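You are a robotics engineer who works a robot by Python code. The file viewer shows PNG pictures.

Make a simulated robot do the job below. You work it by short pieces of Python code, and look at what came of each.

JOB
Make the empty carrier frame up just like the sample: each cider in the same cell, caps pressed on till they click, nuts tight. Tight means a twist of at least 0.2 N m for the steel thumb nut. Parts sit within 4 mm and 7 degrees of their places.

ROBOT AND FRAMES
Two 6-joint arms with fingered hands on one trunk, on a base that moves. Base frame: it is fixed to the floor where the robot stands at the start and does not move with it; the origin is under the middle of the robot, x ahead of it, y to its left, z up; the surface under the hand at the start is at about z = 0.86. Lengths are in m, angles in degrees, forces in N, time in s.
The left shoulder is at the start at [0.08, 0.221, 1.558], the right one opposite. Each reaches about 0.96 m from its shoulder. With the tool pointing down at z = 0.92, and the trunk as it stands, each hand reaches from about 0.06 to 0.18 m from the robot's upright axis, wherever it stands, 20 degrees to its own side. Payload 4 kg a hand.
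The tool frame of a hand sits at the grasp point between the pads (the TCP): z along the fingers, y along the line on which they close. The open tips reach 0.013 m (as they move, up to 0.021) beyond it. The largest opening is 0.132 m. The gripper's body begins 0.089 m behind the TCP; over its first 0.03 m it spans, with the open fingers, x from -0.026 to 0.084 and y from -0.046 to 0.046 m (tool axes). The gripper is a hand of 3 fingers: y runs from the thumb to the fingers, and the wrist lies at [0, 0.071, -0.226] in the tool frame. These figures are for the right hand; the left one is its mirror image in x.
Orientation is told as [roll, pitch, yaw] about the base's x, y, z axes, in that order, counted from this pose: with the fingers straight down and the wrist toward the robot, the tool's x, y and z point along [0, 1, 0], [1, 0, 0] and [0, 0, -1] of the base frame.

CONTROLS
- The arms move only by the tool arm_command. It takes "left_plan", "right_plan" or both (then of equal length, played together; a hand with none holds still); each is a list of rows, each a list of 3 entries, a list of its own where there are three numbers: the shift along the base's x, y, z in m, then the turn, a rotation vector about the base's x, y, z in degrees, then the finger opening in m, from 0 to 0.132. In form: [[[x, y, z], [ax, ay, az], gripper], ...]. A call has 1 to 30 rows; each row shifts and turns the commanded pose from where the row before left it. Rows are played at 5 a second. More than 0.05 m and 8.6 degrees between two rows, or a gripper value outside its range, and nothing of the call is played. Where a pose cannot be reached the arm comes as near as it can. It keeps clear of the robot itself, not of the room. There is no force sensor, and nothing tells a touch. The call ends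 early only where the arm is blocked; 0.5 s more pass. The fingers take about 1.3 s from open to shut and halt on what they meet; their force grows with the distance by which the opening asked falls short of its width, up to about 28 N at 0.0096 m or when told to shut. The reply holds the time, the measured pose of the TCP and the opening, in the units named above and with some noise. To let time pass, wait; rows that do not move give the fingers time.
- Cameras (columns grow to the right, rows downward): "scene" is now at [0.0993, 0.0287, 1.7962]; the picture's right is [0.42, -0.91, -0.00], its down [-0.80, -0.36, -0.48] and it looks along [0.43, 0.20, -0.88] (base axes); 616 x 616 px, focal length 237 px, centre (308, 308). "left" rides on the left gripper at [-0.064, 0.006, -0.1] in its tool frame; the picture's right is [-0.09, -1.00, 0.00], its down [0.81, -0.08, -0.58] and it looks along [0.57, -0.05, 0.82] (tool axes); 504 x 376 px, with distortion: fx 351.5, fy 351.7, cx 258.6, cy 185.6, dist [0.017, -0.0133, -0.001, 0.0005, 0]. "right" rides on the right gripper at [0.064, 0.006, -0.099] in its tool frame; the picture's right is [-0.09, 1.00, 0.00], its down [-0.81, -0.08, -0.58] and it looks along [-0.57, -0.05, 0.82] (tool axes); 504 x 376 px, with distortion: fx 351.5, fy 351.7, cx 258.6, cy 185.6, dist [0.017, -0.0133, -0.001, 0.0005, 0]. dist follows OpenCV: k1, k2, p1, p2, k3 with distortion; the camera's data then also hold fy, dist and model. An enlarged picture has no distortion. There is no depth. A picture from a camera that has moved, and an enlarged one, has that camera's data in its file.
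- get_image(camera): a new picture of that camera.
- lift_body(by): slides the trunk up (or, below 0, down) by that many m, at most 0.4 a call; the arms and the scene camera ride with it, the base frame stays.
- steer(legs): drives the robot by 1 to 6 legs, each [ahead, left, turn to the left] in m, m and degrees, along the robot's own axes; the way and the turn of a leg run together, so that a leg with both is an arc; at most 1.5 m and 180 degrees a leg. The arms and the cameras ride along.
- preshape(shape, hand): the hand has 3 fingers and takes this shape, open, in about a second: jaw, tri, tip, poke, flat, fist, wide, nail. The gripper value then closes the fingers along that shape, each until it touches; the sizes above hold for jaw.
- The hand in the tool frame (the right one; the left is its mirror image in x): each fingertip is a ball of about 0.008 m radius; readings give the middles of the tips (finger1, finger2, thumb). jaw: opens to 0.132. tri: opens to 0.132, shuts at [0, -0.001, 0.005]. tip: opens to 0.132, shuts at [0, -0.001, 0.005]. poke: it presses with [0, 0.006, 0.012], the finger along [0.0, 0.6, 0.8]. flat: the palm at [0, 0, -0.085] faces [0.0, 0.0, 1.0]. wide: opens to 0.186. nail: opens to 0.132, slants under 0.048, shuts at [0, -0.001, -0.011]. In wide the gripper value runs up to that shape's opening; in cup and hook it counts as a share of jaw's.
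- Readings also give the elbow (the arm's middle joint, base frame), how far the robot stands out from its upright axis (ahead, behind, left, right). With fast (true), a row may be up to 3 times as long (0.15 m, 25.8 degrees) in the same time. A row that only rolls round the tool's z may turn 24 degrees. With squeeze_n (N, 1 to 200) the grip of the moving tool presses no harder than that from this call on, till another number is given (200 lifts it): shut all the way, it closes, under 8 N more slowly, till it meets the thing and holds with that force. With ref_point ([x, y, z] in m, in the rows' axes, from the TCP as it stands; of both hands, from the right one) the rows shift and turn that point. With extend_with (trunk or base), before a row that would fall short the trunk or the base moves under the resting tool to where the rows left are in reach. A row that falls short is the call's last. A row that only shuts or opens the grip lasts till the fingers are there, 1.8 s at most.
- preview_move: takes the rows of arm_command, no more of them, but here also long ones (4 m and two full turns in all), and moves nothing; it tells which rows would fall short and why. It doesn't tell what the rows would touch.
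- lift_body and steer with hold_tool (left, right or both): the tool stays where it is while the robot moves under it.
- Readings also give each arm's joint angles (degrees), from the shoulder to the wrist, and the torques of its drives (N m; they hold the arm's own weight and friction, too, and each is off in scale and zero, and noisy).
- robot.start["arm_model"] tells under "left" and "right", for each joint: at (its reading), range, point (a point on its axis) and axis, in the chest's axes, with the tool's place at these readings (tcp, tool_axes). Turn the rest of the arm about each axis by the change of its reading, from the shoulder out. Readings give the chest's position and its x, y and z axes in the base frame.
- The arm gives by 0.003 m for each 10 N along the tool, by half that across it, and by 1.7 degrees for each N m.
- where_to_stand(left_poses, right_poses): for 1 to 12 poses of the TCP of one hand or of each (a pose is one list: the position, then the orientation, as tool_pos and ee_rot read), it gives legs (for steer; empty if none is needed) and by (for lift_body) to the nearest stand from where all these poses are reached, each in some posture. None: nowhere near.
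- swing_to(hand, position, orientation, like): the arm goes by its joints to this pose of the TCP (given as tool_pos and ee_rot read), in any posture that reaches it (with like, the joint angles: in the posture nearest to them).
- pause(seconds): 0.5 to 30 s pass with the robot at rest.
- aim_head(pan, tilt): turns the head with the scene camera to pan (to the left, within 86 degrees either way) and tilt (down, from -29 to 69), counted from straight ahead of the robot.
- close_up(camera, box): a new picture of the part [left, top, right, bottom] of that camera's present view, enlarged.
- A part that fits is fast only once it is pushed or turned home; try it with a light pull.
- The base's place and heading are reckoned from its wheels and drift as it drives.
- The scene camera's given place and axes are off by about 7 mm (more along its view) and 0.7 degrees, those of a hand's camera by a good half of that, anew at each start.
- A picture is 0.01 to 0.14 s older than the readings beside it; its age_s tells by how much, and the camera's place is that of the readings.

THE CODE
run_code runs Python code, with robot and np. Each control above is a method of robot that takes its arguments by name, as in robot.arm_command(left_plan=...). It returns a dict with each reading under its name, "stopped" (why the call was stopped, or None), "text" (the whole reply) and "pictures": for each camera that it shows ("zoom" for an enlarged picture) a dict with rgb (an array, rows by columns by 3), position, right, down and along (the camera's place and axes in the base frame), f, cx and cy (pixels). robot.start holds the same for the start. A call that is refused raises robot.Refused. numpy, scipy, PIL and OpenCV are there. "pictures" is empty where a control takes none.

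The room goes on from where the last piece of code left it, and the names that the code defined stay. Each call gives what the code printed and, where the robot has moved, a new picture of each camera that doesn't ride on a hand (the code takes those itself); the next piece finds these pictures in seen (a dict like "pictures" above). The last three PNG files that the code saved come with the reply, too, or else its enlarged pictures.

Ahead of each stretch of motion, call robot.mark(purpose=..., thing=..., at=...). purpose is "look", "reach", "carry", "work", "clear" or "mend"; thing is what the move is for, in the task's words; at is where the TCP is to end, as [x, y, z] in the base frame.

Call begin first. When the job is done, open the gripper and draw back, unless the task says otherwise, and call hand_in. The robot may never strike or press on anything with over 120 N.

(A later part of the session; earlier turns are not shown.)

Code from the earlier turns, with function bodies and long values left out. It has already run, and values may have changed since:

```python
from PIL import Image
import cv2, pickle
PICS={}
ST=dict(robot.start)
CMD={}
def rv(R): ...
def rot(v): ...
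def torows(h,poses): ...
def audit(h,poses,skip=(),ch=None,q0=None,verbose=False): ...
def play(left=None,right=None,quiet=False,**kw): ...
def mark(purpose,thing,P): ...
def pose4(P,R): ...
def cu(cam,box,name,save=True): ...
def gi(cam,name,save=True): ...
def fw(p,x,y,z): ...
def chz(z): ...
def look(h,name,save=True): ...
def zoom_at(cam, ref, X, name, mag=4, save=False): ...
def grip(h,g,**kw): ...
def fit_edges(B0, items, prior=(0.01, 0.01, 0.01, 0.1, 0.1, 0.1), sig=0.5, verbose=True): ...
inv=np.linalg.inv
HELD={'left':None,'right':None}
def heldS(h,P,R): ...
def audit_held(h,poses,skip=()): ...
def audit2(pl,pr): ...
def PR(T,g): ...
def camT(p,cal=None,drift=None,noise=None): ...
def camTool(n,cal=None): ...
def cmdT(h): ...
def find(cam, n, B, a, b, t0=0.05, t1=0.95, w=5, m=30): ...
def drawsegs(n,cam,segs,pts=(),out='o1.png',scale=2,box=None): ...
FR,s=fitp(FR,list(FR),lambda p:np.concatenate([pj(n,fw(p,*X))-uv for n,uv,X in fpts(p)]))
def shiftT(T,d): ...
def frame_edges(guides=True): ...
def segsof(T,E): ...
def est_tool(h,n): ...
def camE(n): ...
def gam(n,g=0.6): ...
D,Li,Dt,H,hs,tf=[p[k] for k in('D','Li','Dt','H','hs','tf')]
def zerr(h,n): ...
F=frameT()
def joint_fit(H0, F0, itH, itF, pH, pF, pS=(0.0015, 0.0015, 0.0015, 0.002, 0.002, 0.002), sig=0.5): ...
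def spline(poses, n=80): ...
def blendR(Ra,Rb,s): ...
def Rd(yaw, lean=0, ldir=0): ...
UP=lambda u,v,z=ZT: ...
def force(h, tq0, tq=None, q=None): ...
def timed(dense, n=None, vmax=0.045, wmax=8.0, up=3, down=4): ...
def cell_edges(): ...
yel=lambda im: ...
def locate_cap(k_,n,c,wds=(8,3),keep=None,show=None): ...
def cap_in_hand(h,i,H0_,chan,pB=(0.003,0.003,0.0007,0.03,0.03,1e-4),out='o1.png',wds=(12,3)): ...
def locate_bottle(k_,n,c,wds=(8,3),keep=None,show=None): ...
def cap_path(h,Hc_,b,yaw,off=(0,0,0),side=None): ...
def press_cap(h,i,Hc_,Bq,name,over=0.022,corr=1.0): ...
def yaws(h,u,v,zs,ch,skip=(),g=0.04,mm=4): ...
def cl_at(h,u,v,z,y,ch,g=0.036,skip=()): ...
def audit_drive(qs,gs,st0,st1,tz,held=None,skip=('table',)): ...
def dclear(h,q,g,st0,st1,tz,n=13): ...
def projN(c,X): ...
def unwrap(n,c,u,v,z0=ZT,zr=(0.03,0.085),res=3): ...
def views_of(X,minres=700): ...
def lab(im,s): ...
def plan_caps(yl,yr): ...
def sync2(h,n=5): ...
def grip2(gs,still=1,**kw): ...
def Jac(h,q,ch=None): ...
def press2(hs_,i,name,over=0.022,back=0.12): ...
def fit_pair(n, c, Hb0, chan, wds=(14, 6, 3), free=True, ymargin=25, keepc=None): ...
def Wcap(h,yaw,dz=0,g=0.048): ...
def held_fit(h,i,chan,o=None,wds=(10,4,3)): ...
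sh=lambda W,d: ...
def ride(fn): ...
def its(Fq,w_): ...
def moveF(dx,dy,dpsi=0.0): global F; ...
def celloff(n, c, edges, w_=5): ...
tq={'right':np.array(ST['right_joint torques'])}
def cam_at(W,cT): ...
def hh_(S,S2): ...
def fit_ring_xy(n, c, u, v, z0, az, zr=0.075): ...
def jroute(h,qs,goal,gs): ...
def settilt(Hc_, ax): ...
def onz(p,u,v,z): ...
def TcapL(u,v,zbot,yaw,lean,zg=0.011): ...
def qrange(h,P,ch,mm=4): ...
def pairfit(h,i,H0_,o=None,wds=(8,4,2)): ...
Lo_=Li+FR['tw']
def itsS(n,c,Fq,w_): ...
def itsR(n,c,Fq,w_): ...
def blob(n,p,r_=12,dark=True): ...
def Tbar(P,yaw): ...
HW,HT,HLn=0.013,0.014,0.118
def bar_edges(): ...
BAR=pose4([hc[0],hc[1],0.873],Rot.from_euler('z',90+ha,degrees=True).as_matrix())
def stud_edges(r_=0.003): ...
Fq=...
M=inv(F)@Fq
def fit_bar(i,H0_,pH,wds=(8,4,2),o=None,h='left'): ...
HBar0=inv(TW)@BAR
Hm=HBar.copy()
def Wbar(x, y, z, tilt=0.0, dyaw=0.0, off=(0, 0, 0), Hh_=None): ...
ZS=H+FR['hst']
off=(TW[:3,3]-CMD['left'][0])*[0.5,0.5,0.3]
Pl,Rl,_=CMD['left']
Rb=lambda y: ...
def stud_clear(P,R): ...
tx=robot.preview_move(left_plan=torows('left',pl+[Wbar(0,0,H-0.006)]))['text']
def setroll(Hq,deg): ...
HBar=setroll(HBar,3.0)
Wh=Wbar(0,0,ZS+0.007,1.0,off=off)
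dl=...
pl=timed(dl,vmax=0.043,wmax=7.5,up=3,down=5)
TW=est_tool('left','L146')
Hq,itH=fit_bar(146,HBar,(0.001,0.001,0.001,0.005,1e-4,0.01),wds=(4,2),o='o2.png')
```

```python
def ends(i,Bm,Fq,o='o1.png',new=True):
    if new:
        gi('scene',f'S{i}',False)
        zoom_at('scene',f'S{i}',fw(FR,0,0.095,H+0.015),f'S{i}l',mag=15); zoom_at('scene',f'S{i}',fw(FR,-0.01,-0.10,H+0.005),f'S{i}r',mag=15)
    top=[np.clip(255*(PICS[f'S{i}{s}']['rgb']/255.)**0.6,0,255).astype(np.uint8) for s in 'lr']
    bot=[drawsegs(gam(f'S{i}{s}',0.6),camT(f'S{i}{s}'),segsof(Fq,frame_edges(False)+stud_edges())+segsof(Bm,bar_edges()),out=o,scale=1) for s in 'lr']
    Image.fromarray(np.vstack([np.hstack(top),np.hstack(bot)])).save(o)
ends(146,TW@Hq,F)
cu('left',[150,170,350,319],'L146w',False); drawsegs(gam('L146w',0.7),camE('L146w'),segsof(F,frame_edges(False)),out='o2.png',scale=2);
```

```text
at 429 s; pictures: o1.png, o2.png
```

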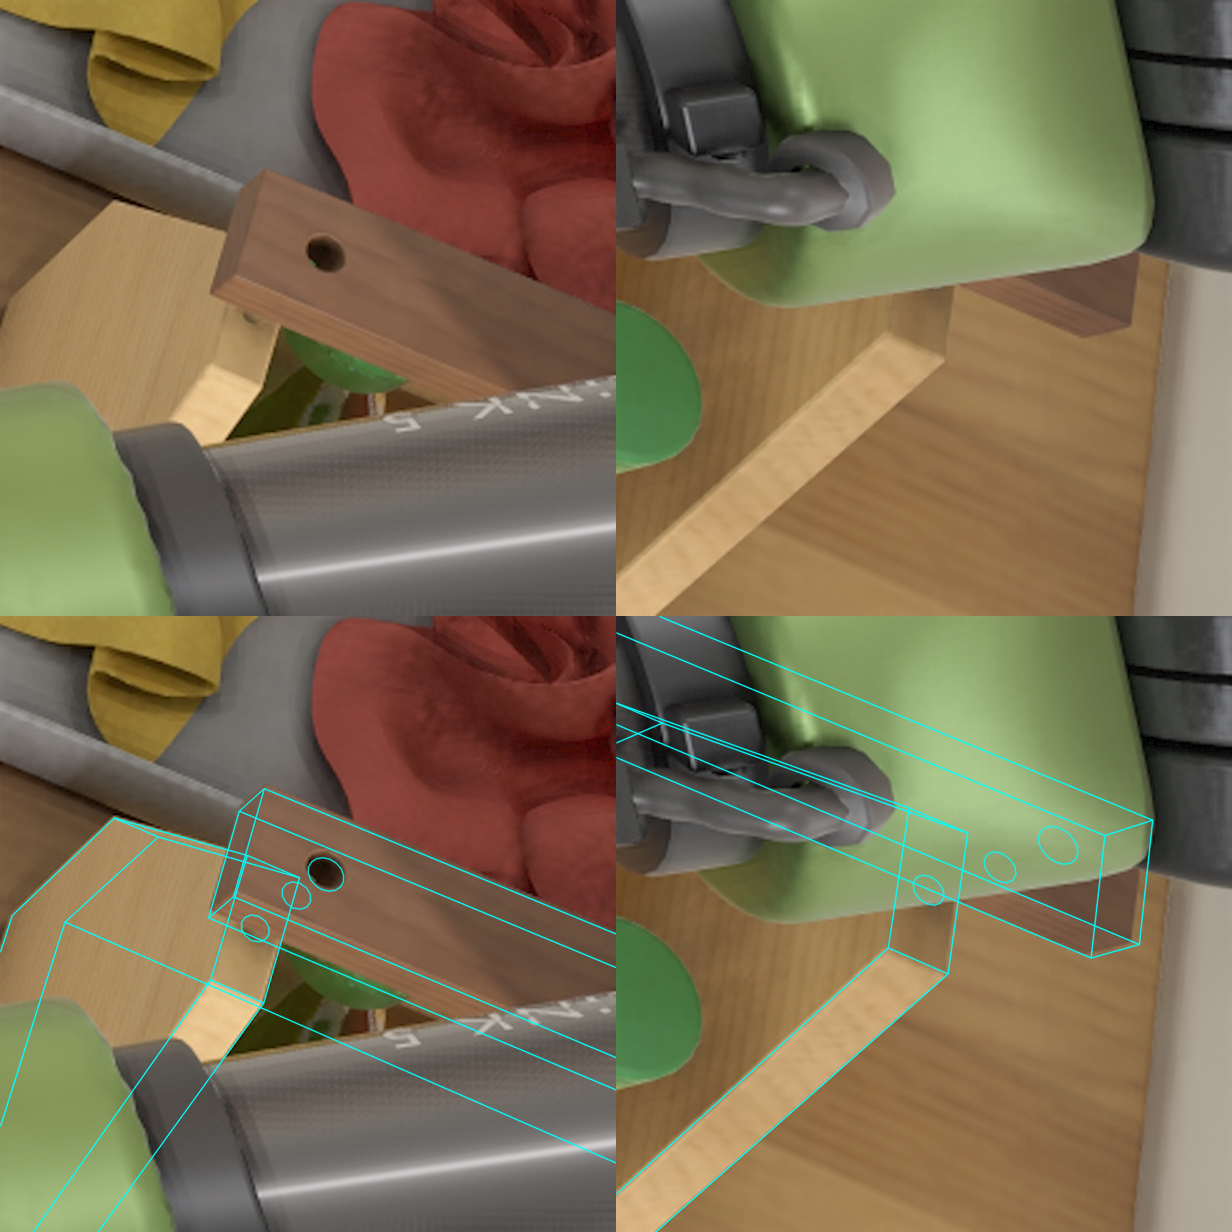

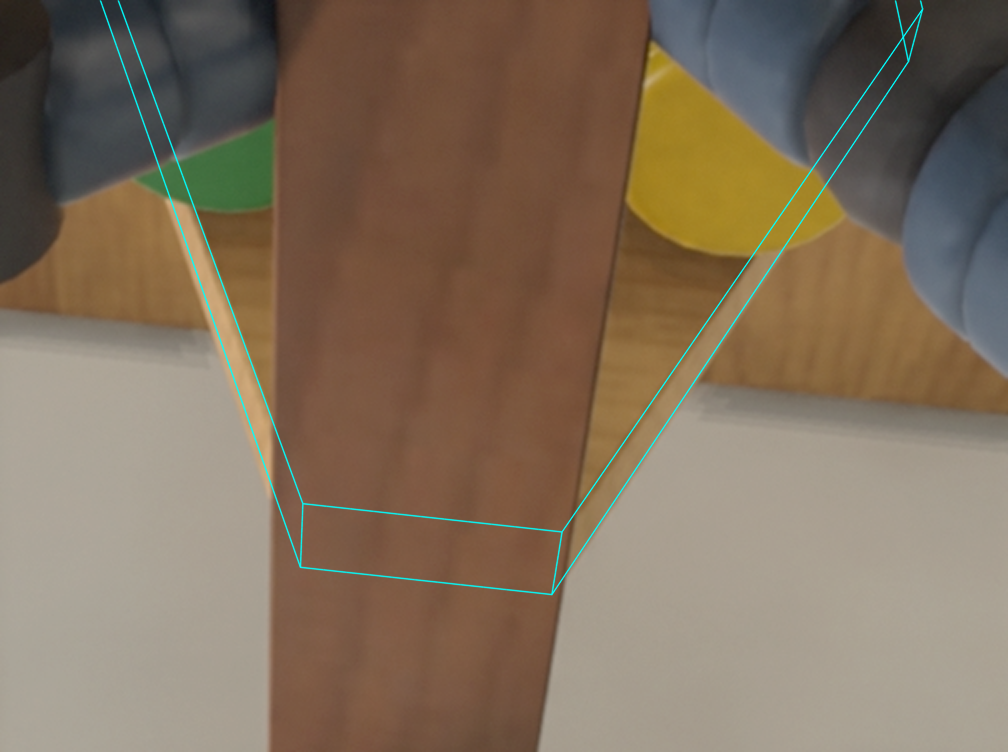

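```python
def toTool(c,T_):
    Ti=inv(T_); q=dict(c); q.update(position=(Ti@np.r_[c['position'],1])[:3],**{k_:Ti[:3,:3]@c[k_] for k_ in('right','down','along')}); return q
sl=lambda x,s,y: (x,s*y,hs+(D-abs(x))*(H-hs)/(D-Dt))
def bar_joint(i,H0_,verbose=True,wds=(6,3,2),right_end=True,pH=(0.001,0.0015,0.0015,0.012,0.004,0.01),extra=True):
    n=f'L{i}'; TW_=est_tool('left',n)
    if n+'w' not in PICS: cu('left',[150,170,350,319],n+'w',False)
    if n+'c' not in PICS: cu('left',[150,0,360,157],n+'a',False); cu('left',[170,200,300,297],n+'b',False); cu('left',[175,294,285,376],n+'c',False)
    cl,cr=[toTool(camT(f'S{i}{s}'),TW_) for s in 'lr']; Hq=H0_; Fq=inv(TW_)@F; O=np.eye(4); nl,nr=f'S{i}l',f'S{i}r'
    for w_ in wds:
        itH=[]; itF=[]; Hs,Fs_=O@Hq,O@Fq
        for s in(1,-1):
            itH+=[find(camTool(n+'a'),n+'a',Hq,(s*HW,0.05,HT),(s*HW,0.022,HT),0,1,w_),find(camTool(n+'b'),n+'b',Hq,(s*HW,-0.03,HT),(s*HW,-0.065,HT),0,1,w_*1.3),find(camTool(n+'c'),n+'c',Hq,(s*HW,-0.092,HT),(s*HW,-0.116,HT),0,1,w_*1.5)]
            for y in(Li,Lo_): itF.append(find(camTool(n+'w'),n+'w',Fq,sl(s*0.038,-1,y),sl(s*0.023,-1,y),0,1,min(w_,3.5)))
        itH.append(find(camTool(n+'c'),n+'c',Hq,(-HW,-HLn,HT),(HW,-HLn,HT),0.1,0.9,w_*1.5))
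        k_=1.6*w_
        itH+=[find(cl,nl,Hs,(HW,0.112,HT),(HW,0.065,HT),0,1,k_),find(cl,nl,Hs,(-HW,0.116,0),(-HW,0.072,0),0,1,k_),find(cl,nl,Hs,(-HW,HLn,0),(HW,HLn,0),0.1,0.8,k_),find(cl,nl,Hs,(-HW,HLn,HT),(HW,HLn,HT),0.1,0.9,k_*0.7)]
        if right_end: itH+=[find(cr,nr,Hs,(-HW,-0.095,0),(-HW,-0.116,0),0,1,k_),find(cr,nr,Hs,(-HW,-HLn,0),(-HW,-HLn,HT),0.15,0.85,k_,m=12),find(cr,nr,Hs,(-HW,-HLn,HT),(0,-HLn,HT),0.15,0.85,k_,m=12)]
        for y in(Li,Lo_): itF+=[find(cl,nl,Fs_,sl(-0.022,1,y),sl(-Dt,1,y),0,0.9,w_,m=12),find(cr,nr,Fs_,sl(-0.04,-1,y),sl(-Dt,-1,y),0.05,0.95,w_)]
        itF+=[find(cl,nl,Fs_,(-Dt,Li,H),(-Dt,Lo_,H),0.2,0.8,w_,m=10),find(cr,nr,Fs_,(-Dt,-Li,H),(-Dt,-Lo_,H),0.2,0.8,w_,m=10),find(cl,nl,Fs_,sl(0.07,1,Lo_),sl(0.04,1,Lo_),0,1,w_),find(cr,nr,Fs_,(-Dt,-Lo_,H),(-0.002,-Lo_,H),0.1,0.9,w_,m=12)]
        import io,contextlib; buf=io.StringIO()
        with contextlib.redirect_stdout(buf): Hq2,Fq2,O2=joint_fit(H0_,inv(TW_)@F,itH,itF,pH,(0.002,0.002,0.0012,0.002,0.002,0.004))
        Hq,Fq,O=Hq2,Fq2,O2
    if verbose: print(buf.getvalue())
    M=inv(Fq)@Hq; e=[(M@[0,s*0.102,0,1])[:3]-[0,s*0.102,ZS] for s in(1,-1)]; print('hole - stud tip, mm: left',np.round(e[0]*1000,2),'right',np.round(e[1]*1000,2),'roll',round(np.degrees(M[0,2]),2))
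    return Hq,Fq,O,M,TW_,(itH,itF)
Hq,Fq,O,M,TW,its_=bar_joint(146,HBar); print(Hq); ends(146,TW@O@Hq,TW@O@Fq,new=False)
```

```text
H [ 0.5 -1.5 -1.7] [-0.96 -1.06  0.18] F [ 0.8 -3.3 -1. ] [-0.58 -0.21 -0.13] S [ 1.3  1.6 -1.6] [ 0.31 -0.03 -0.06]
res [1.32, 0.62, 0.24, 0.45, 0.18, 0.27, 0.03, 0.54, 1.09, 0.66, 0.59, 0.15, 0.2, 0.11, 0.72, 0.27, 1.28, 1.07, 0.02, 0.49, 1.21, 1.11, 0.23, 0.14, 0.28, 0.75]
sd rel mm [0.18 0.15 0.36]

hole - stud tip, mm: left [-1.02  0.85  5.54] right [1.08 0.87 3.72] roll -0.94
[[-0.0045 -1.     -0.0082  0.0065]
 [-0.9975  0.0039  0.0708 -0.001 ]
 [-0.0708  0.0085 -0.9975  0.0125]
 [ 0.      0.      0.      1.    ]]
at 429 s; pictures: o1.png
```

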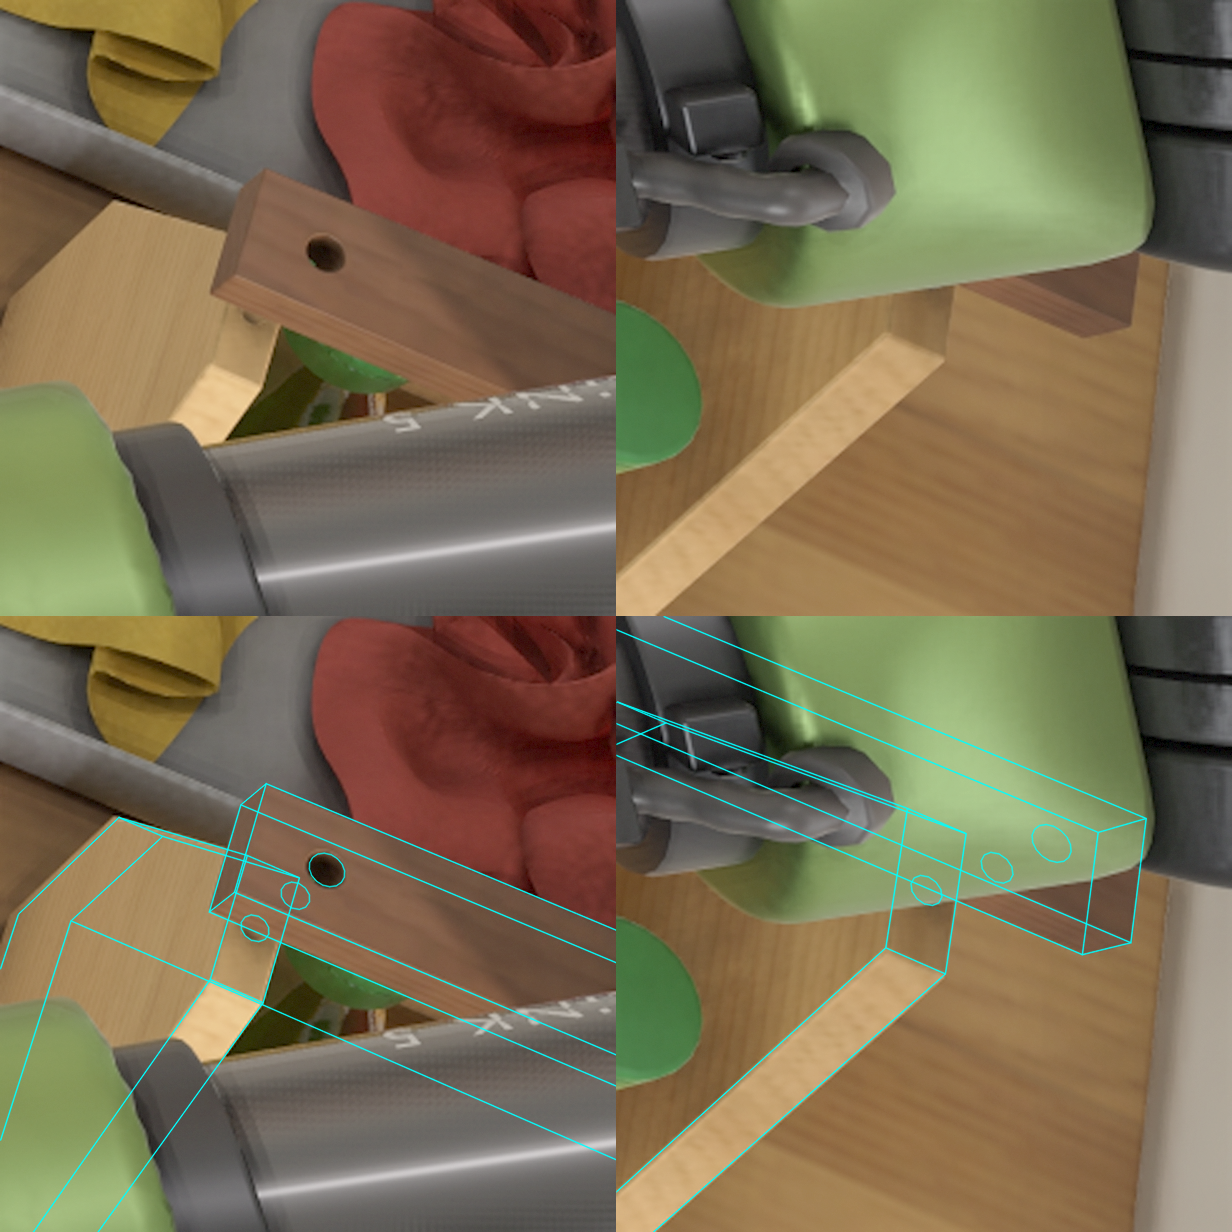

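```python
def bar_step(M,TW_,Fq,x=0,y=0,z=0,tilt=0,dyaw=0,roll=None):
    # commanded pose that takes the bar from M (its pose in the frame) to the wanted one
    ro=np.degrees(M[0,2]) if roll is None else roll; Mt=pose4([x,y,z],rot([0,0,dyaw])@rot([tilt,0,0])@rot([0,ro,0])); Fw=TW_@Fq
    return PR(Fw@Mt@inv(M)@inv(Fw)@cmdT('left'),0.0)
W=bar_step(M,TW,Fq,0,0.00015,ZS+0.003,1.0,roll=-0.4); print(np.round((W[0]-CMD['left'][0])*1000,2),rv(W[1]@CMD['left'][1].T))
Pl,Rl,_=CMD['left']; tq['left']=np.array(ST['left_joint torques'])
r=play(left=[((Pl+W[0])/2,blendR(Rl,W[1],0.6),0.0),W],quiet=True); look('left','L147',False); gi('scene','S147',False)
def ends_pics(i): gi('scene',f'S{i}',False); zoom_at('scene',f'S{i}',fw(FR,0,0.095,H+0.015),f'S{i}l',mag=15); zoom_at('scene',f'S{i}',fw(FR,-0.01,-0.10,H+0.005),f'S{i}r',mag=15)
ends_pics(147); HBar=Hq; Hq,Fq,O,M,TW,its_=bar_joint(147,HBar); ends(147,TW@O@Hq,TW@O@Fq,new=False)
```

```text
[ 0.13 -0.87 -1.59] [ 0.5078  0.5201 -0.5858]
L147 tcp [ 0.5189 -0.1875  1.1136] err mm [ 0.7  1.4 -0.2] rot [-0.03 -0.31  0.36]
H [ 0.   0.  -0.1] [-0.07 -0.12  0.01] F [ 1.5 -3.6 -0.6] [-0.67 -0.22 -0.15] S [ 0.7  1.6 -2.1] [ 0.32 -0.03 -0.08]
res [1.07, 0.64, 0.23, 0.44, 0.17, 0.25, 0.03, 0.51, 0.79, 0.79, 0.63, 0.32, 0.18, 0.15, 0.71, 0.29, 1.18, 0.98, 0.29, 0.54, 1.15, 0.98, 0.22, 0.06, 0.26, 0.63]
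sd rel mm [0.17 0.15 0.35]

hole - stud tip, mm: left [ 0.35 -0.67  6.58] right [ 0.69 -0.64  2.59] roll -0.74
at 430 s; pictures: scene, o1.png
```

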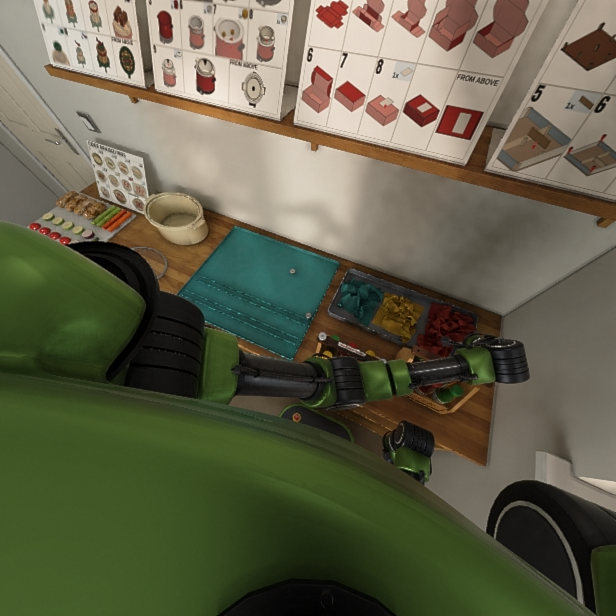

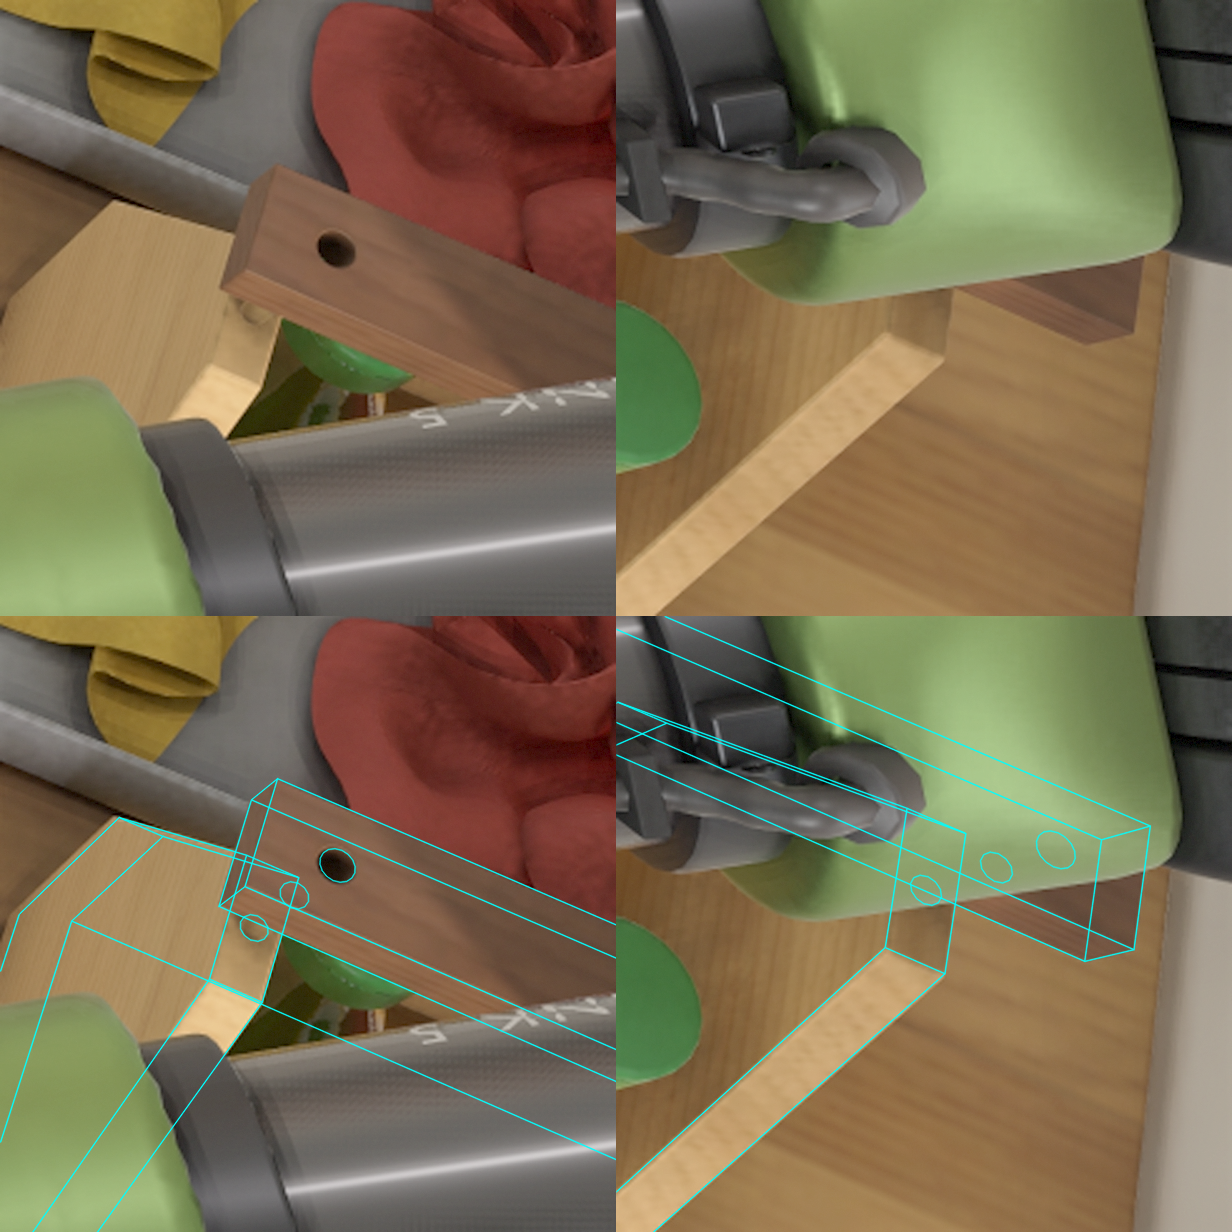

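```python
W=bar_step(M,TW,Fq,0.0,0.0,ZS-0.001,1.1); Pl,Rl,_=CMD['left']; print(np.round((W[0]-Pl)*1000,2),rv(W[1]@Rl.T))
mark('work','handle bar',Wbar(0,0,H)[0])
r=play(left=[(np.r_[W[0][:2],Pl[2]-0.001],W[1],0.0),(np.r_[W[0][:2],Pl[2]-0.003],W[1],0.0),W],quiet=True); look('left','L148',False); print(force('left',tq['left']))
ends_pics(148); HBar=Hq; Hq,Fq,O,M,TW,its_=bar_joint(148,HBar); ends(148,TW@O@Hq,TW@O@Fq,new=False)
```

```text
[-0.47  0.61 -5.6 ] [-0.0184  0.0014 -0.0941]
L148 tcp [ 0.5184 -0.1878  1.1068] err mm [ 0.7  0.5 -1.5] rot [ 0.09 -0.22 -0.09]
[-0.7  0.4  0.2]
H [ 0.  -3.4 -0.2] [0.75 0.07 0.31] F [-0.8 -9.1 -3.7] [-0.9   0.47 -0.39] S [ 5.   4.  -2.5] [ 0.07 -0.9  -0.14]
res [0.79, 0.6, 0.23, 0.5, 0.37, 0.24, 1.01, 0.35, 0.85, 0.68, 0.89, 0.26, 0.15, 0.47, 0.17, 0.8, 1.5, 0.9, 0.09, 0.52, 1.11, 0.92, 0.24, 0.9, 0.3, 0.18]
sd rel mm [0.2  0.15 0.43]

hole - stud tip, mm: left [-0.68  0.97  4.69] right [-0.16  1.12 -3.13] roll -1.27
at 431 s; pictures: scene, o1.png
```

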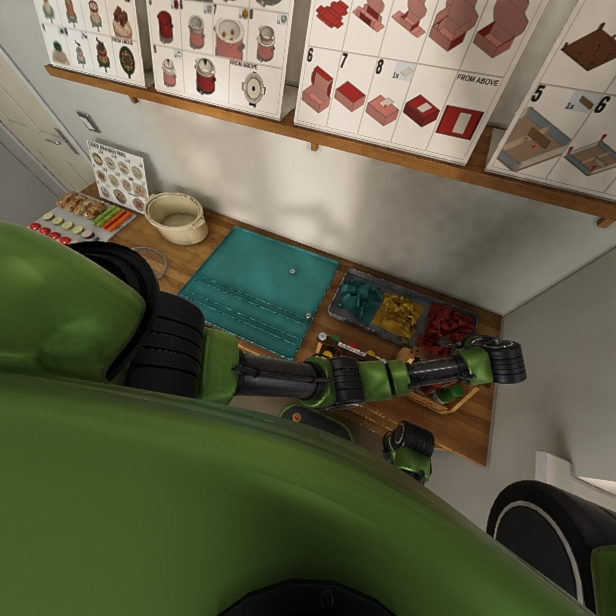

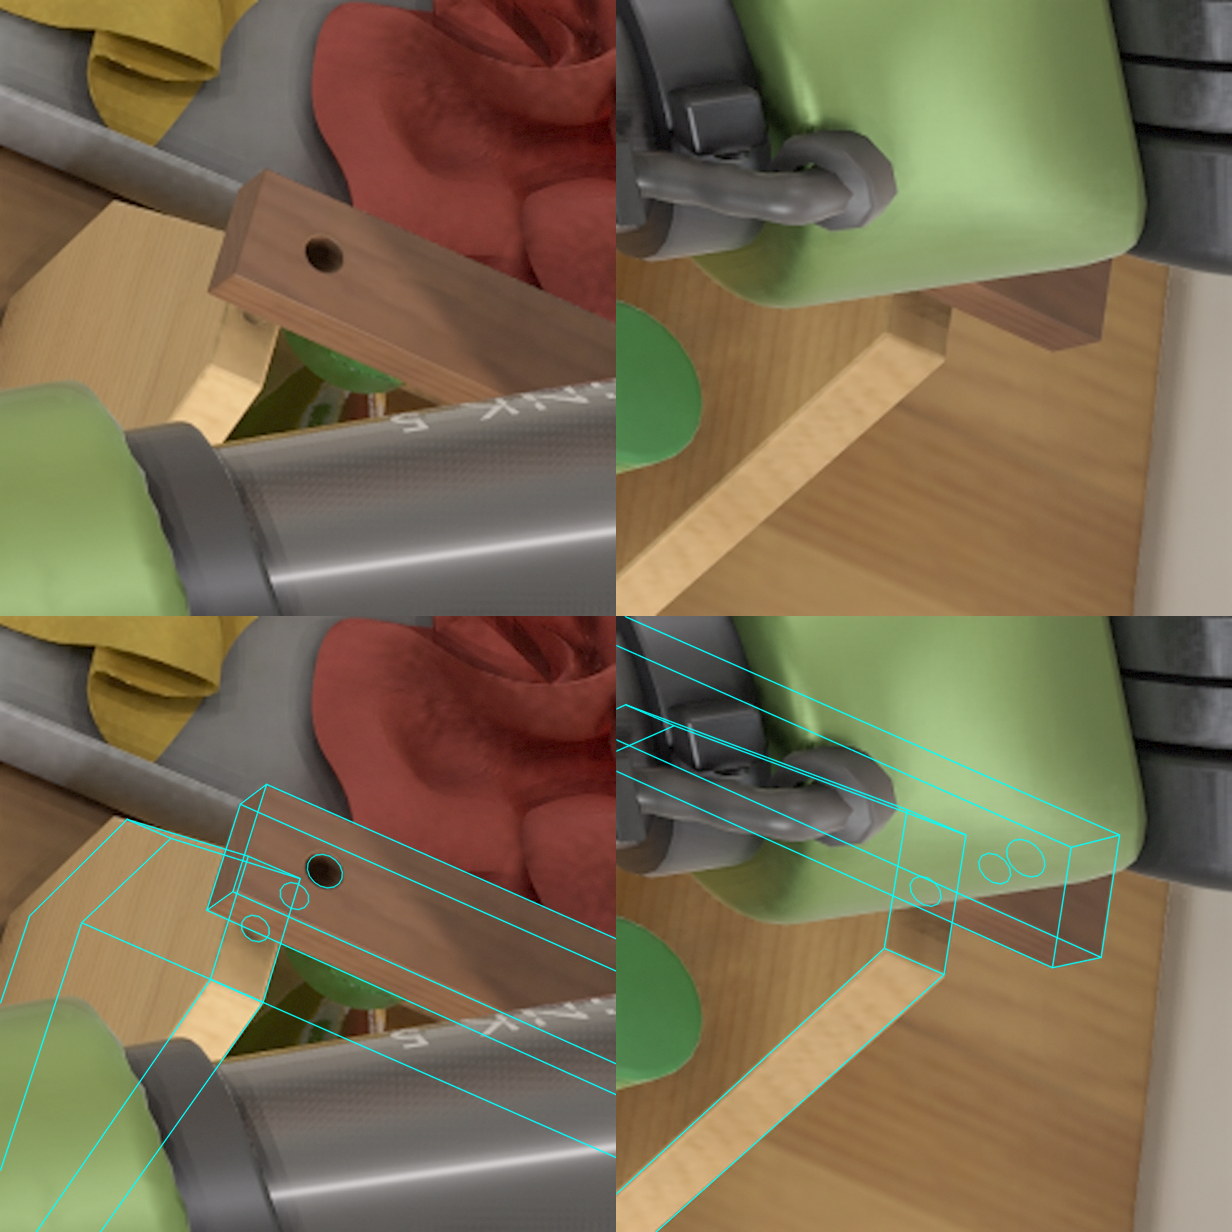

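```python
import inspect
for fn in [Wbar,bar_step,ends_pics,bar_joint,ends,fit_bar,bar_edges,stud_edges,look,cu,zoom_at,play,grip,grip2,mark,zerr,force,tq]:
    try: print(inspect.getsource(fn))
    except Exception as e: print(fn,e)
```

```text
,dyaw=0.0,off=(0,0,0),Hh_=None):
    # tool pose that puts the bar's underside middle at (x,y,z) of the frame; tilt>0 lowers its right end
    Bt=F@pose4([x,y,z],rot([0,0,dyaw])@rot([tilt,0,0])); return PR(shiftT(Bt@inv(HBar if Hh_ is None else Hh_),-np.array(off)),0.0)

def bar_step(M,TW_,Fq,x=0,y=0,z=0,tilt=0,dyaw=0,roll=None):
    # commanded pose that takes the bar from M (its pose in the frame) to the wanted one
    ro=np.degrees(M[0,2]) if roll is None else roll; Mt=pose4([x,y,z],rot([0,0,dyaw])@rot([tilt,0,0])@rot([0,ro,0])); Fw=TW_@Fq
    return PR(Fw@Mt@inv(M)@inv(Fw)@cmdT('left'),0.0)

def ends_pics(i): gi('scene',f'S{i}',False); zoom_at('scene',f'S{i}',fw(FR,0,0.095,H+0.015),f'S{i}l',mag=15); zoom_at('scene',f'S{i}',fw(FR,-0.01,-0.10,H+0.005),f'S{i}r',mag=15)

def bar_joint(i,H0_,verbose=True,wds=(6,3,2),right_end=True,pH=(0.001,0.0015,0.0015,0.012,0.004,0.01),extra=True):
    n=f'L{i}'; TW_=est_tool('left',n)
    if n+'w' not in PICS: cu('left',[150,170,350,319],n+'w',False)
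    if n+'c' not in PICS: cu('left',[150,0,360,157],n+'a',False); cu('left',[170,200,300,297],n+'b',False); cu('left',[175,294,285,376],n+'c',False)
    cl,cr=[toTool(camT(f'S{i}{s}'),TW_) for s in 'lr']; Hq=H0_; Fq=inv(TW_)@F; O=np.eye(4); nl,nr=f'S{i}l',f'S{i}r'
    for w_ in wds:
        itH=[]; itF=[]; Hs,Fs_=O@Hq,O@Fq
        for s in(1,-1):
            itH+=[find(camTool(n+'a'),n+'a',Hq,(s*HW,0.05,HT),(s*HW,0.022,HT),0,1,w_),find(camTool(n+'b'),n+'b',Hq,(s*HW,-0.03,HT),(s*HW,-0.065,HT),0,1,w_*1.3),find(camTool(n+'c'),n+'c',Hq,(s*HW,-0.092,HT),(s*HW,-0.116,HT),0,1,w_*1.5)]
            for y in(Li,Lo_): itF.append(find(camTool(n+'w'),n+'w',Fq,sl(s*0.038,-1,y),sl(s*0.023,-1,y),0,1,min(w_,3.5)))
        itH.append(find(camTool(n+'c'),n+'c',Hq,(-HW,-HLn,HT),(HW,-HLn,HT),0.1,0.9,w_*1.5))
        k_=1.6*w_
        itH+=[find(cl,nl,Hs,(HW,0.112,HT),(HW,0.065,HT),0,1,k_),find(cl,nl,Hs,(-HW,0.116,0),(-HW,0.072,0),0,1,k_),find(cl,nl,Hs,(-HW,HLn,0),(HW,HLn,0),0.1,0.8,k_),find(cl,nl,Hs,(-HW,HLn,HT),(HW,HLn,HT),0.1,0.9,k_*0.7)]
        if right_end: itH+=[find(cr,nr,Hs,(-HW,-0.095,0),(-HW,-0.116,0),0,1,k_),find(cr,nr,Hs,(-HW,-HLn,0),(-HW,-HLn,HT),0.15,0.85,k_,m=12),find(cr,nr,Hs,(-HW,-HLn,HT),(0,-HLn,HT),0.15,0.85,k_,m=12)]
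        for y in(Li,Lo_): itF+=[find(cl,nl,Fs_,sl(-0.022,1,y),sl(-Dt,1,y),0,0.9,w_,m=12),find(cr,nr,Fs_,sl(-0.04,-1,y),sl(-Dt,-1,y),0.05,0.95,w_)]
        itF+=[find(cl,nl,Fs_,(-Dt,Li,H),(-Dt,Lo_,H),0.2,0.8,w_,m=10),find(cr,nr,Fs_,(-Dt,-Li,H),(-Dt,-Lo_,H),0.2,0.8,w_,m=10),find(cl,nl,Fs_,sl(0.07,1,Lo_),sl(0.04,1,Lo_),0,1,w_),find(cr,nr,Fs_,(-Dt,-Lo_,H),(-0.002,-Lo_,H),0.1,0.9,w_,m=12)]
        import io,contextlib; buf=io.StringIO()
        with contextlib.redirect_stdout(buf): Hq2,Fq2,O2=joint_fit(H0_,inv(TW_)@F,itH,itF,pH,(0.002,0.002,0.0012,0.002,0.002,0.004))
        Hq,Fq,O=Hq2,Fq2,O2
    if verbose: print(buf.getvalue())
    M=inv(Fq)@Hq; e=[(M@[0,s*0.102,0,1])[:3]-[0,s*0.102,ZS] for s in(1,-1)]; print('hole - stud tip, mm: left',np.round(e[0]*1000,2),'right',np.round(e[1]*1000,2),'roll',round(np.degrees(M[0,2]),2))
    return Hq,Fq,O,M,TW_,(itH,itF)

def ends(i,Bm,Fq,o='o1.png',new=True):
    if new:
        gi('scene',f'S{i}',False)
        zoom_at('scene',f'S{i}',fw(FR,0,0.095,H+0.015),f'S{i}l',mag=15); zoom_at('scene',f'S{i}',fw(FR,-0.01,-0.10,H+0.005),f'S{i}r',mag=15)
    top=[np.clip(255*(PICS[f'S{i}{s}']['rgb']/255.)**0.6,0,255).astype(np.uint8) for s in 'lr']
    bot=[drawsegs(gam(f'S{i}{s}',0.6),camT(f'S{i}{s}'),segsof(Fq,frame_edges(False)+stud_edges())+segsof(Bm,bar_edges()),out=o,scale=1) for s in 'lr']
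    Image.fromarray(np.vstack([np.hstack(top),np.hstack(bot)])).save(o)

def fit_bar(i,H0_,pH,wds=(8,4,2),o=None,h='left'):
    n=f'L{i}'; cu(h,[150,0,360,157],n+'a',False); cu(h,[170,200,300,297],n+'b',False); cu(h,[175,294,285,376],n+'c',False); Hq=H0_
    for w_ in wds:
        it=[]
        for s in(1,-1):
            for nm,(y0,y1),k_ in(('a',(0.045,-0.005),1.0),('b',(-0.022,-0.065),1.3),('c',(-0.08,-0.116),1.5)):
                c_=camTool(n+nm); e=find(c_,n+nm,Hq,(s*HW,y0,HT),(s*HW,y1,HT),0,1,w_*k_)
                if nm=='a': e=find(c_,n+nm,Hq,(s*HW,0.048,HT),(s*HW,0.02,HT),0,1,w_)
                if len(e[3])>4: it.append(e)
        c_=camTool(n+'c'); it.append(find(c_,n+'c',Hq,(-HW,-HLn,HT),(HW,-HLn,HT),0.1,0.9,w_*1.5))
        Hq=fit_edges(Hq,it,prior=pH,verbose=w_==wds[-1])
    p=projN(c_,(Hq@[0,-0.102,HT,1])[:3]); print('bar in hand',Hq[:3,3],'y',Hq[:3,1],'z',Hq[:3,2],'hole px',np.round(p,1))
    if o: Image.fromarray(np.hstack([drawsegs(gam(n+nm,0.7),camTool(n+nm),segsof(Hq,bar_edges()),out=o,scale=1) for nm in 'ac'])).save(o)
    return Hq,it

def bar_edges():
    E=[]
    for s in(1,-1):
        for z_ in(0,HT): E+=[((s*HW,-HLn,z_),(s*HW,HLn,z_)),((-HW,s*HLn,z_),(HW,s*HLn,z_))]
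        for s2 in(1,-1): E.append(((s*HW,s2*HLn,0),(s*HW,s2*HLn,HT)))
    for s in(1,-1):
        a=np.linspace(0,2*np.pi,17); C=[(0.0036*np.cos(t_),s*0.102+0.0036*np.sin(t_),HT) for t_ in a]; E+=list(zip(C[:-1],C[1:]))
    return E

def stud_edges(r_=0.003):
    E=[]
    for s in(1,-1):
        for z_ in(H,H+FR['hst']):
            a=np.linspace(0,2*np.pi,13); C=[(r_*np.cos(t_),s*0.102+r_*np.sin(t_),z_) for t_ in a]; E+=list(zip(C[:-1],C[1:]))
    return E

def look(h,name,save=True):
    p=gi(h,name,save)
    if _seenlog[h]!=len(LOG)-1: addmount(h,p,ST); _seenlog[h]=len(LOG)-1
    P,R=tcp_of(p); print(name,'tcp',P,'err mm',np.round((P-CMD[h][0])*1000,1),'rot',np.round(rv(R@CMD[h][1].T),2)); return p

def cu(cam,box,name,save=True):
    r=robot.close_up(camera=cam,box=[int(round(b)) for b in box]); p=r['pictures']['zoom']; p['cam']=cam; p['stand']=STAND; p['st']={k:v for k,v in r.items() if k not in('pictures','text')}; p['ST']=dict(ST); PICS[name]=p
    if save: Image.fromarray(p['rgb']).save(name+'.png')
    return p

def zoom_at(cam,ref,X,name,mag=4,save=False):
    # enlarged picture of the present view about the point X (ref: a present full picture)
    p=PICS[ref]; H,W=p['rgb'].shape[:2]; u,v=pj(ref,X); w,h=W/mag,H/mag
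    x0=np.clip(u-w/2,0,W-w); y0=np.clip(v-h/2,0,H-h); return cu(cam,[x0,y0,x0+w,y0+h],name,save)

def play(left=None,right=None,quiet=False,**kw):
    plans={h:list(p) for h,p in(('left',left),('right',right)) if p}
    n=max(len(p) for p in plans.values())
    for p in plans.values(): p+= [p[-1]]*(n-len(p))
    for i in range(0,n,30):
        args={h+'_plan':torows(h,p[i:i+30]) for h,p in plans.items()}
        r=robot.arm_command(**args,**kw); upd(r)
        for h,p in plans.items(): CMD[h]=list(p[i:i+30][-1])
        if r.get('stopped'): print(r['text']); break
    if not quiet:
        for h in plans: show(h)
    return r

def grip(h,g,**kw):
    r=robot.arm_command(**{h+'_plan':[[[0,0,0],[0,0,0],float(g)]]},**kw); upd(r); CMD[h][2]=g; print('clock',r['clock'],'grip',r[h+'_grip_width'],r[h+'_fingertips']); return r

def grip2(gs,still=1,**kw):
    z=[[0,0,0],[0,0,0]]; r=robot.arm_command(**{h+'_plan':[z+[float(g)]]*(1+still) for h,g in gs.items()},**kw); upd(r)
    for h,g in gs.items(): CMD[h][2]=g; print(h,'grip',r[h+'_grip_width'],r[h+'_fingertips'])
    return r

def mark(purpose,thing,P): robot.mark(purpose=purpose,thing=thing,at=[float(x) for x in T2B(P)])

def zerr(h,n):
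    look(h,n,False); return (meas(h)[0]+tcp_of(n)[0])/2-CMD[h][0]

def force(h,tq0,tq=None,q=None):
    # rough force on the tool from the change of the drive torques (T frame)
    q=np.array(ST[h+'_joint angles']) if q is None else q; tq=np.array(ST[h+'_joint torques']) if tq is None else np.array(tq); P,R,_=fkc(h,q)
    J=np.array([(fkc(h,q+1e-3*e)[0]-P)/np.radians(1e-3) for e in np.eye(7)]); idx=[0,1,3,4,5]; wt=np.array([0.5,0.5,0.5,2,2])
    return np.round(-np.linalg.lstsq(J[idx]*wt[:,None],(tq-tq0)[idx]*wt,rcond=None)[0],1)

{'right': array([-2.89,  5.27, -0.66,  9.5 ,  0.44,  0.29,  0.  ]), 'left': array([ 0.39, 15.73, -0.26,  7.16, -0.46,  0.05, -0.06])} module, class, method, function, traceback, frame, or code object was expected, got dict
at 431 s; pictures: none, as the robot has not moved
```

```python
look('left','L149'); ends_pics(149)
Hq9,Fq9,O9,M9,TW9,its=bar_joint(149,HBar)
ends(149,O9@Hq9 if False else TW9@O9@Hq9,TW9@O9@Fq9,new=False)
Image.fromarray(np.hstack([gam('L149c',0.7),gam('L149w',0.7)])).save('o2.png')
print(M9)
```

```text
L149 tcp [ 0.5184 -0.1878  1.1068] err mm [ 0.7  0.5 -1.5] rot [ 0.09 -0.22 -0.09]
H [ 0.  -2.5 -0.1] [0.81 0.03 0.3 ] F [ 0.1 -7.  -2.5] [-0.69  0.13 -0.35] S [ 3.2  3.2 -2.5] [ 0.08 -0.48 -0.1 ]
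res [0.87, 0.65, 0.19, 0.54, 0.57, 0.27, 0.9, 0.36, 0.75, 0.64, 0.84, 0.16, 0.23, 0.32, 0.25, 0.51, 1.48, 0.87, 0.09, 0.65, 1.28, 0.89, 0.23, 1.21, 0.27, 0.16]
sd rel mm [0.18 0.14 0.39]

hole - stud tip, mm: left [-0.07  0.7   3.23] right [ 0.21  0.83 -4.03] roll -0.97
Traceback (most recent call last):
  File "code315", line 4, in <module>
    Image.fromarray(np.hstack([gam('L149c',0.7),gam('L149w',0.7)])).save('o2.png')
    ~~~~~~~~~~~~~~~^^^^^^^^^^^^^^^^^^^^^^^^^^^^^^^^^^^^^^^^^^^^^^^^
TypeError: Cannot handle this data type: (1, 1), <U6
at 431 s; pictures: L149.png, o1.png
```

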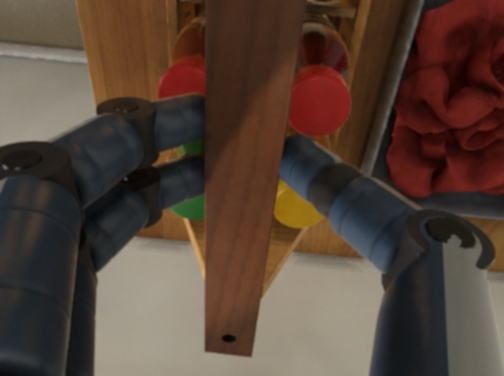

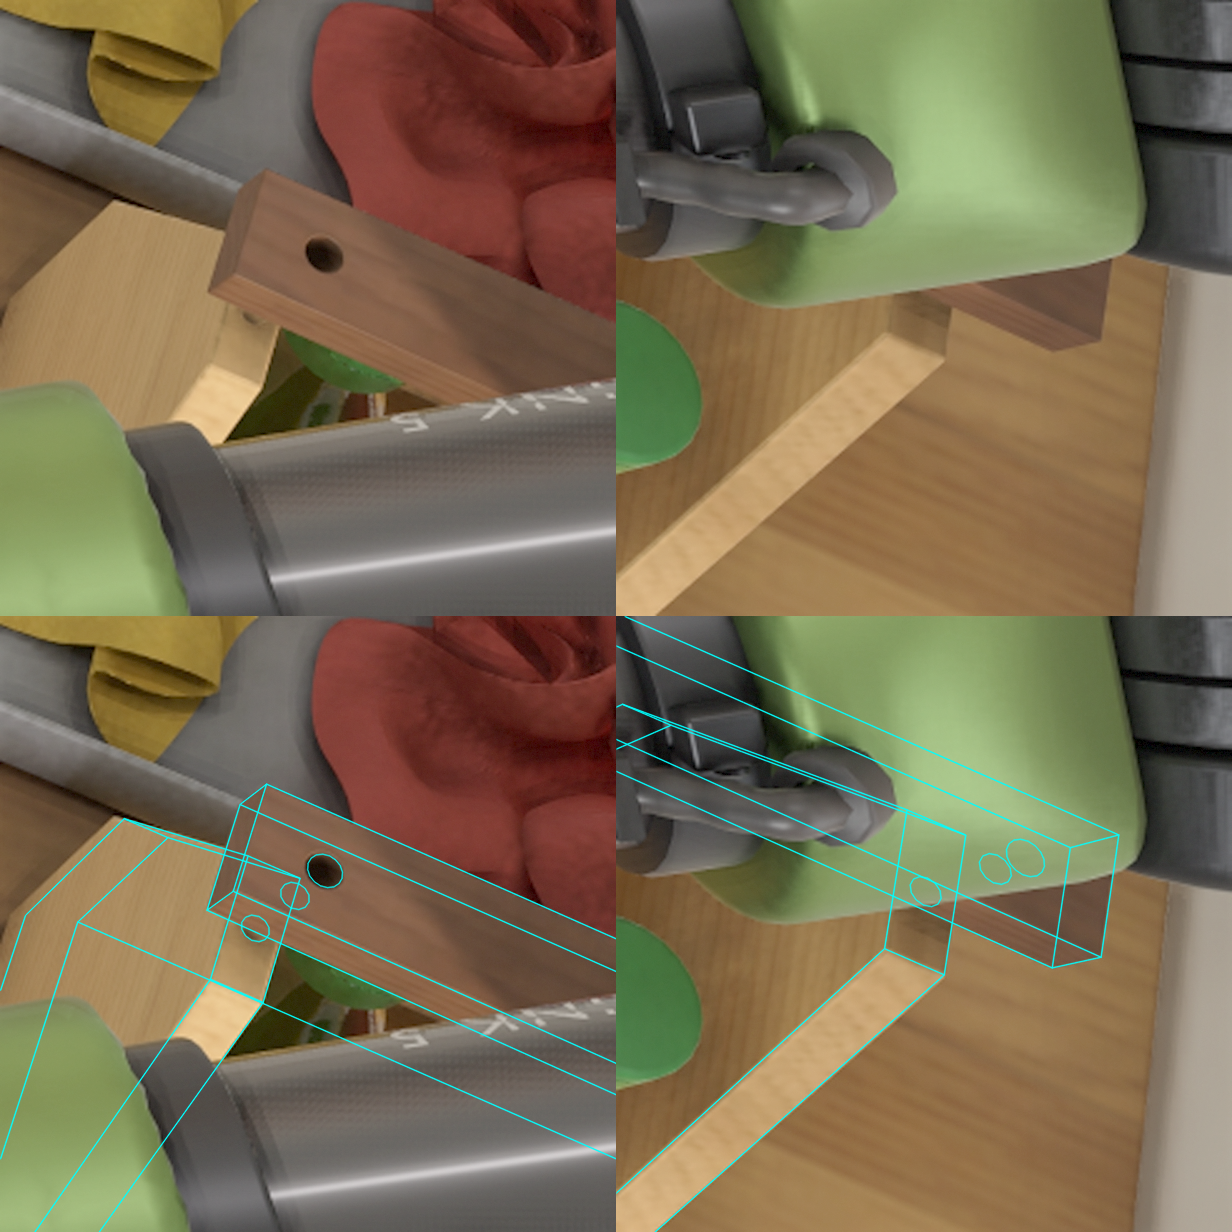

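```python
G=lambda n,g=0.6: np.clip(255*(PICS[n]['rgb']/255.)**g,0,255).astype(np.uint8)
print([k_ for k_ in PICS if k_[1:4] in('145','146','147','148','149')])
ims=[cv2.resize(G(f'S{i}l')[150:450,150:450],None,fx=2,fy=2,interpolation=cv2.INTER_CUBIC) for i in(147,149)]
ims2=[cv2.resize(G(f'S{i}r')[150:450,230:530],None,fx=2,fy=2,interpolation=cv2.INTER_CUBIC) for i in(147,149)]
Image.fromarray(np.vstack([np.hstack(ims),np.hstack(ims2)])).save('o1.png')
Image.fromarray(np.vstack([np.hstack([G('L147c',0.7),G('L149c',0.7)]),np.hstack([G('L147w',0.7),G('L149w',0.7)])])).save('o2.png')
print(M9); print(inv(TW9)@F); print(HBar); print(Hq9)
```

```text
['L145', 'S145', 'S145l', 'S145r', 'S145z', 'L145_', 'L145a', 'L145b', 'L145c', 'L145a_', 'L145c_', 'L146', 'L146a', 'L146b', 'L146c', 'L146a_', 'L146c_', 'L146_', 'S146', 'S146z', 'S146l', 'S146r', 'S146l_', 'S146r_', 'L146w', 'L146w_', 'L147', 'S147', 'S147l', 'S147r', 'L147w', 'L147a', 'L147b', 'L147c', 'S147l_', 'S147r_', 'L148', 'S148', 'S148l', 'S148r', 'L148w', 'L148a', 'L148b', 'L148c', 'S148l_', 'S148r_', 'L149', 'S149', 'S149l', 'S149r', 'L149w', 'L149a', 'L149b', 'L149c', 'S149l_', 'S149r_', 'L149c_', 'L149w_']
[[ 0.9999 -0.0014 -0.0169  0.0001]
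 [ 0.0008  0.9994 -0.0356  0.0008]
 [ 0.0169  0.0356  0.9992  0.233 ]
 [ 0.      0.      0.      1.    ]]
[[-0.0147 -0.9997 -0.019   0.0099]
 [-0.9982  0.0136  0.0578 -0.0136]
 [-0.0575  0.0198 -0.9981  0.2429]
 [ 0.      0.      0.      1.    ]]
[[-0.0047 -0.9999 -0.0094  0.0064]
 [-0.9973  0.004   0.0729 -0.001 ]
 [-0.0728  0.0097 -0.9973  0.0126]
 [ 0.      0.      0.      1.    ]]
[[-0.0099 -0.9999  0.0047  0.0089]
 [-0.9973  0.0102  0.0723 -0.001 ]
 [-0.0723 -0.004  -0.9974  0.0127]
 [ 0.      0.      0.      1.    ]]
at 431 s; pictures: o1.png, o2.png
```

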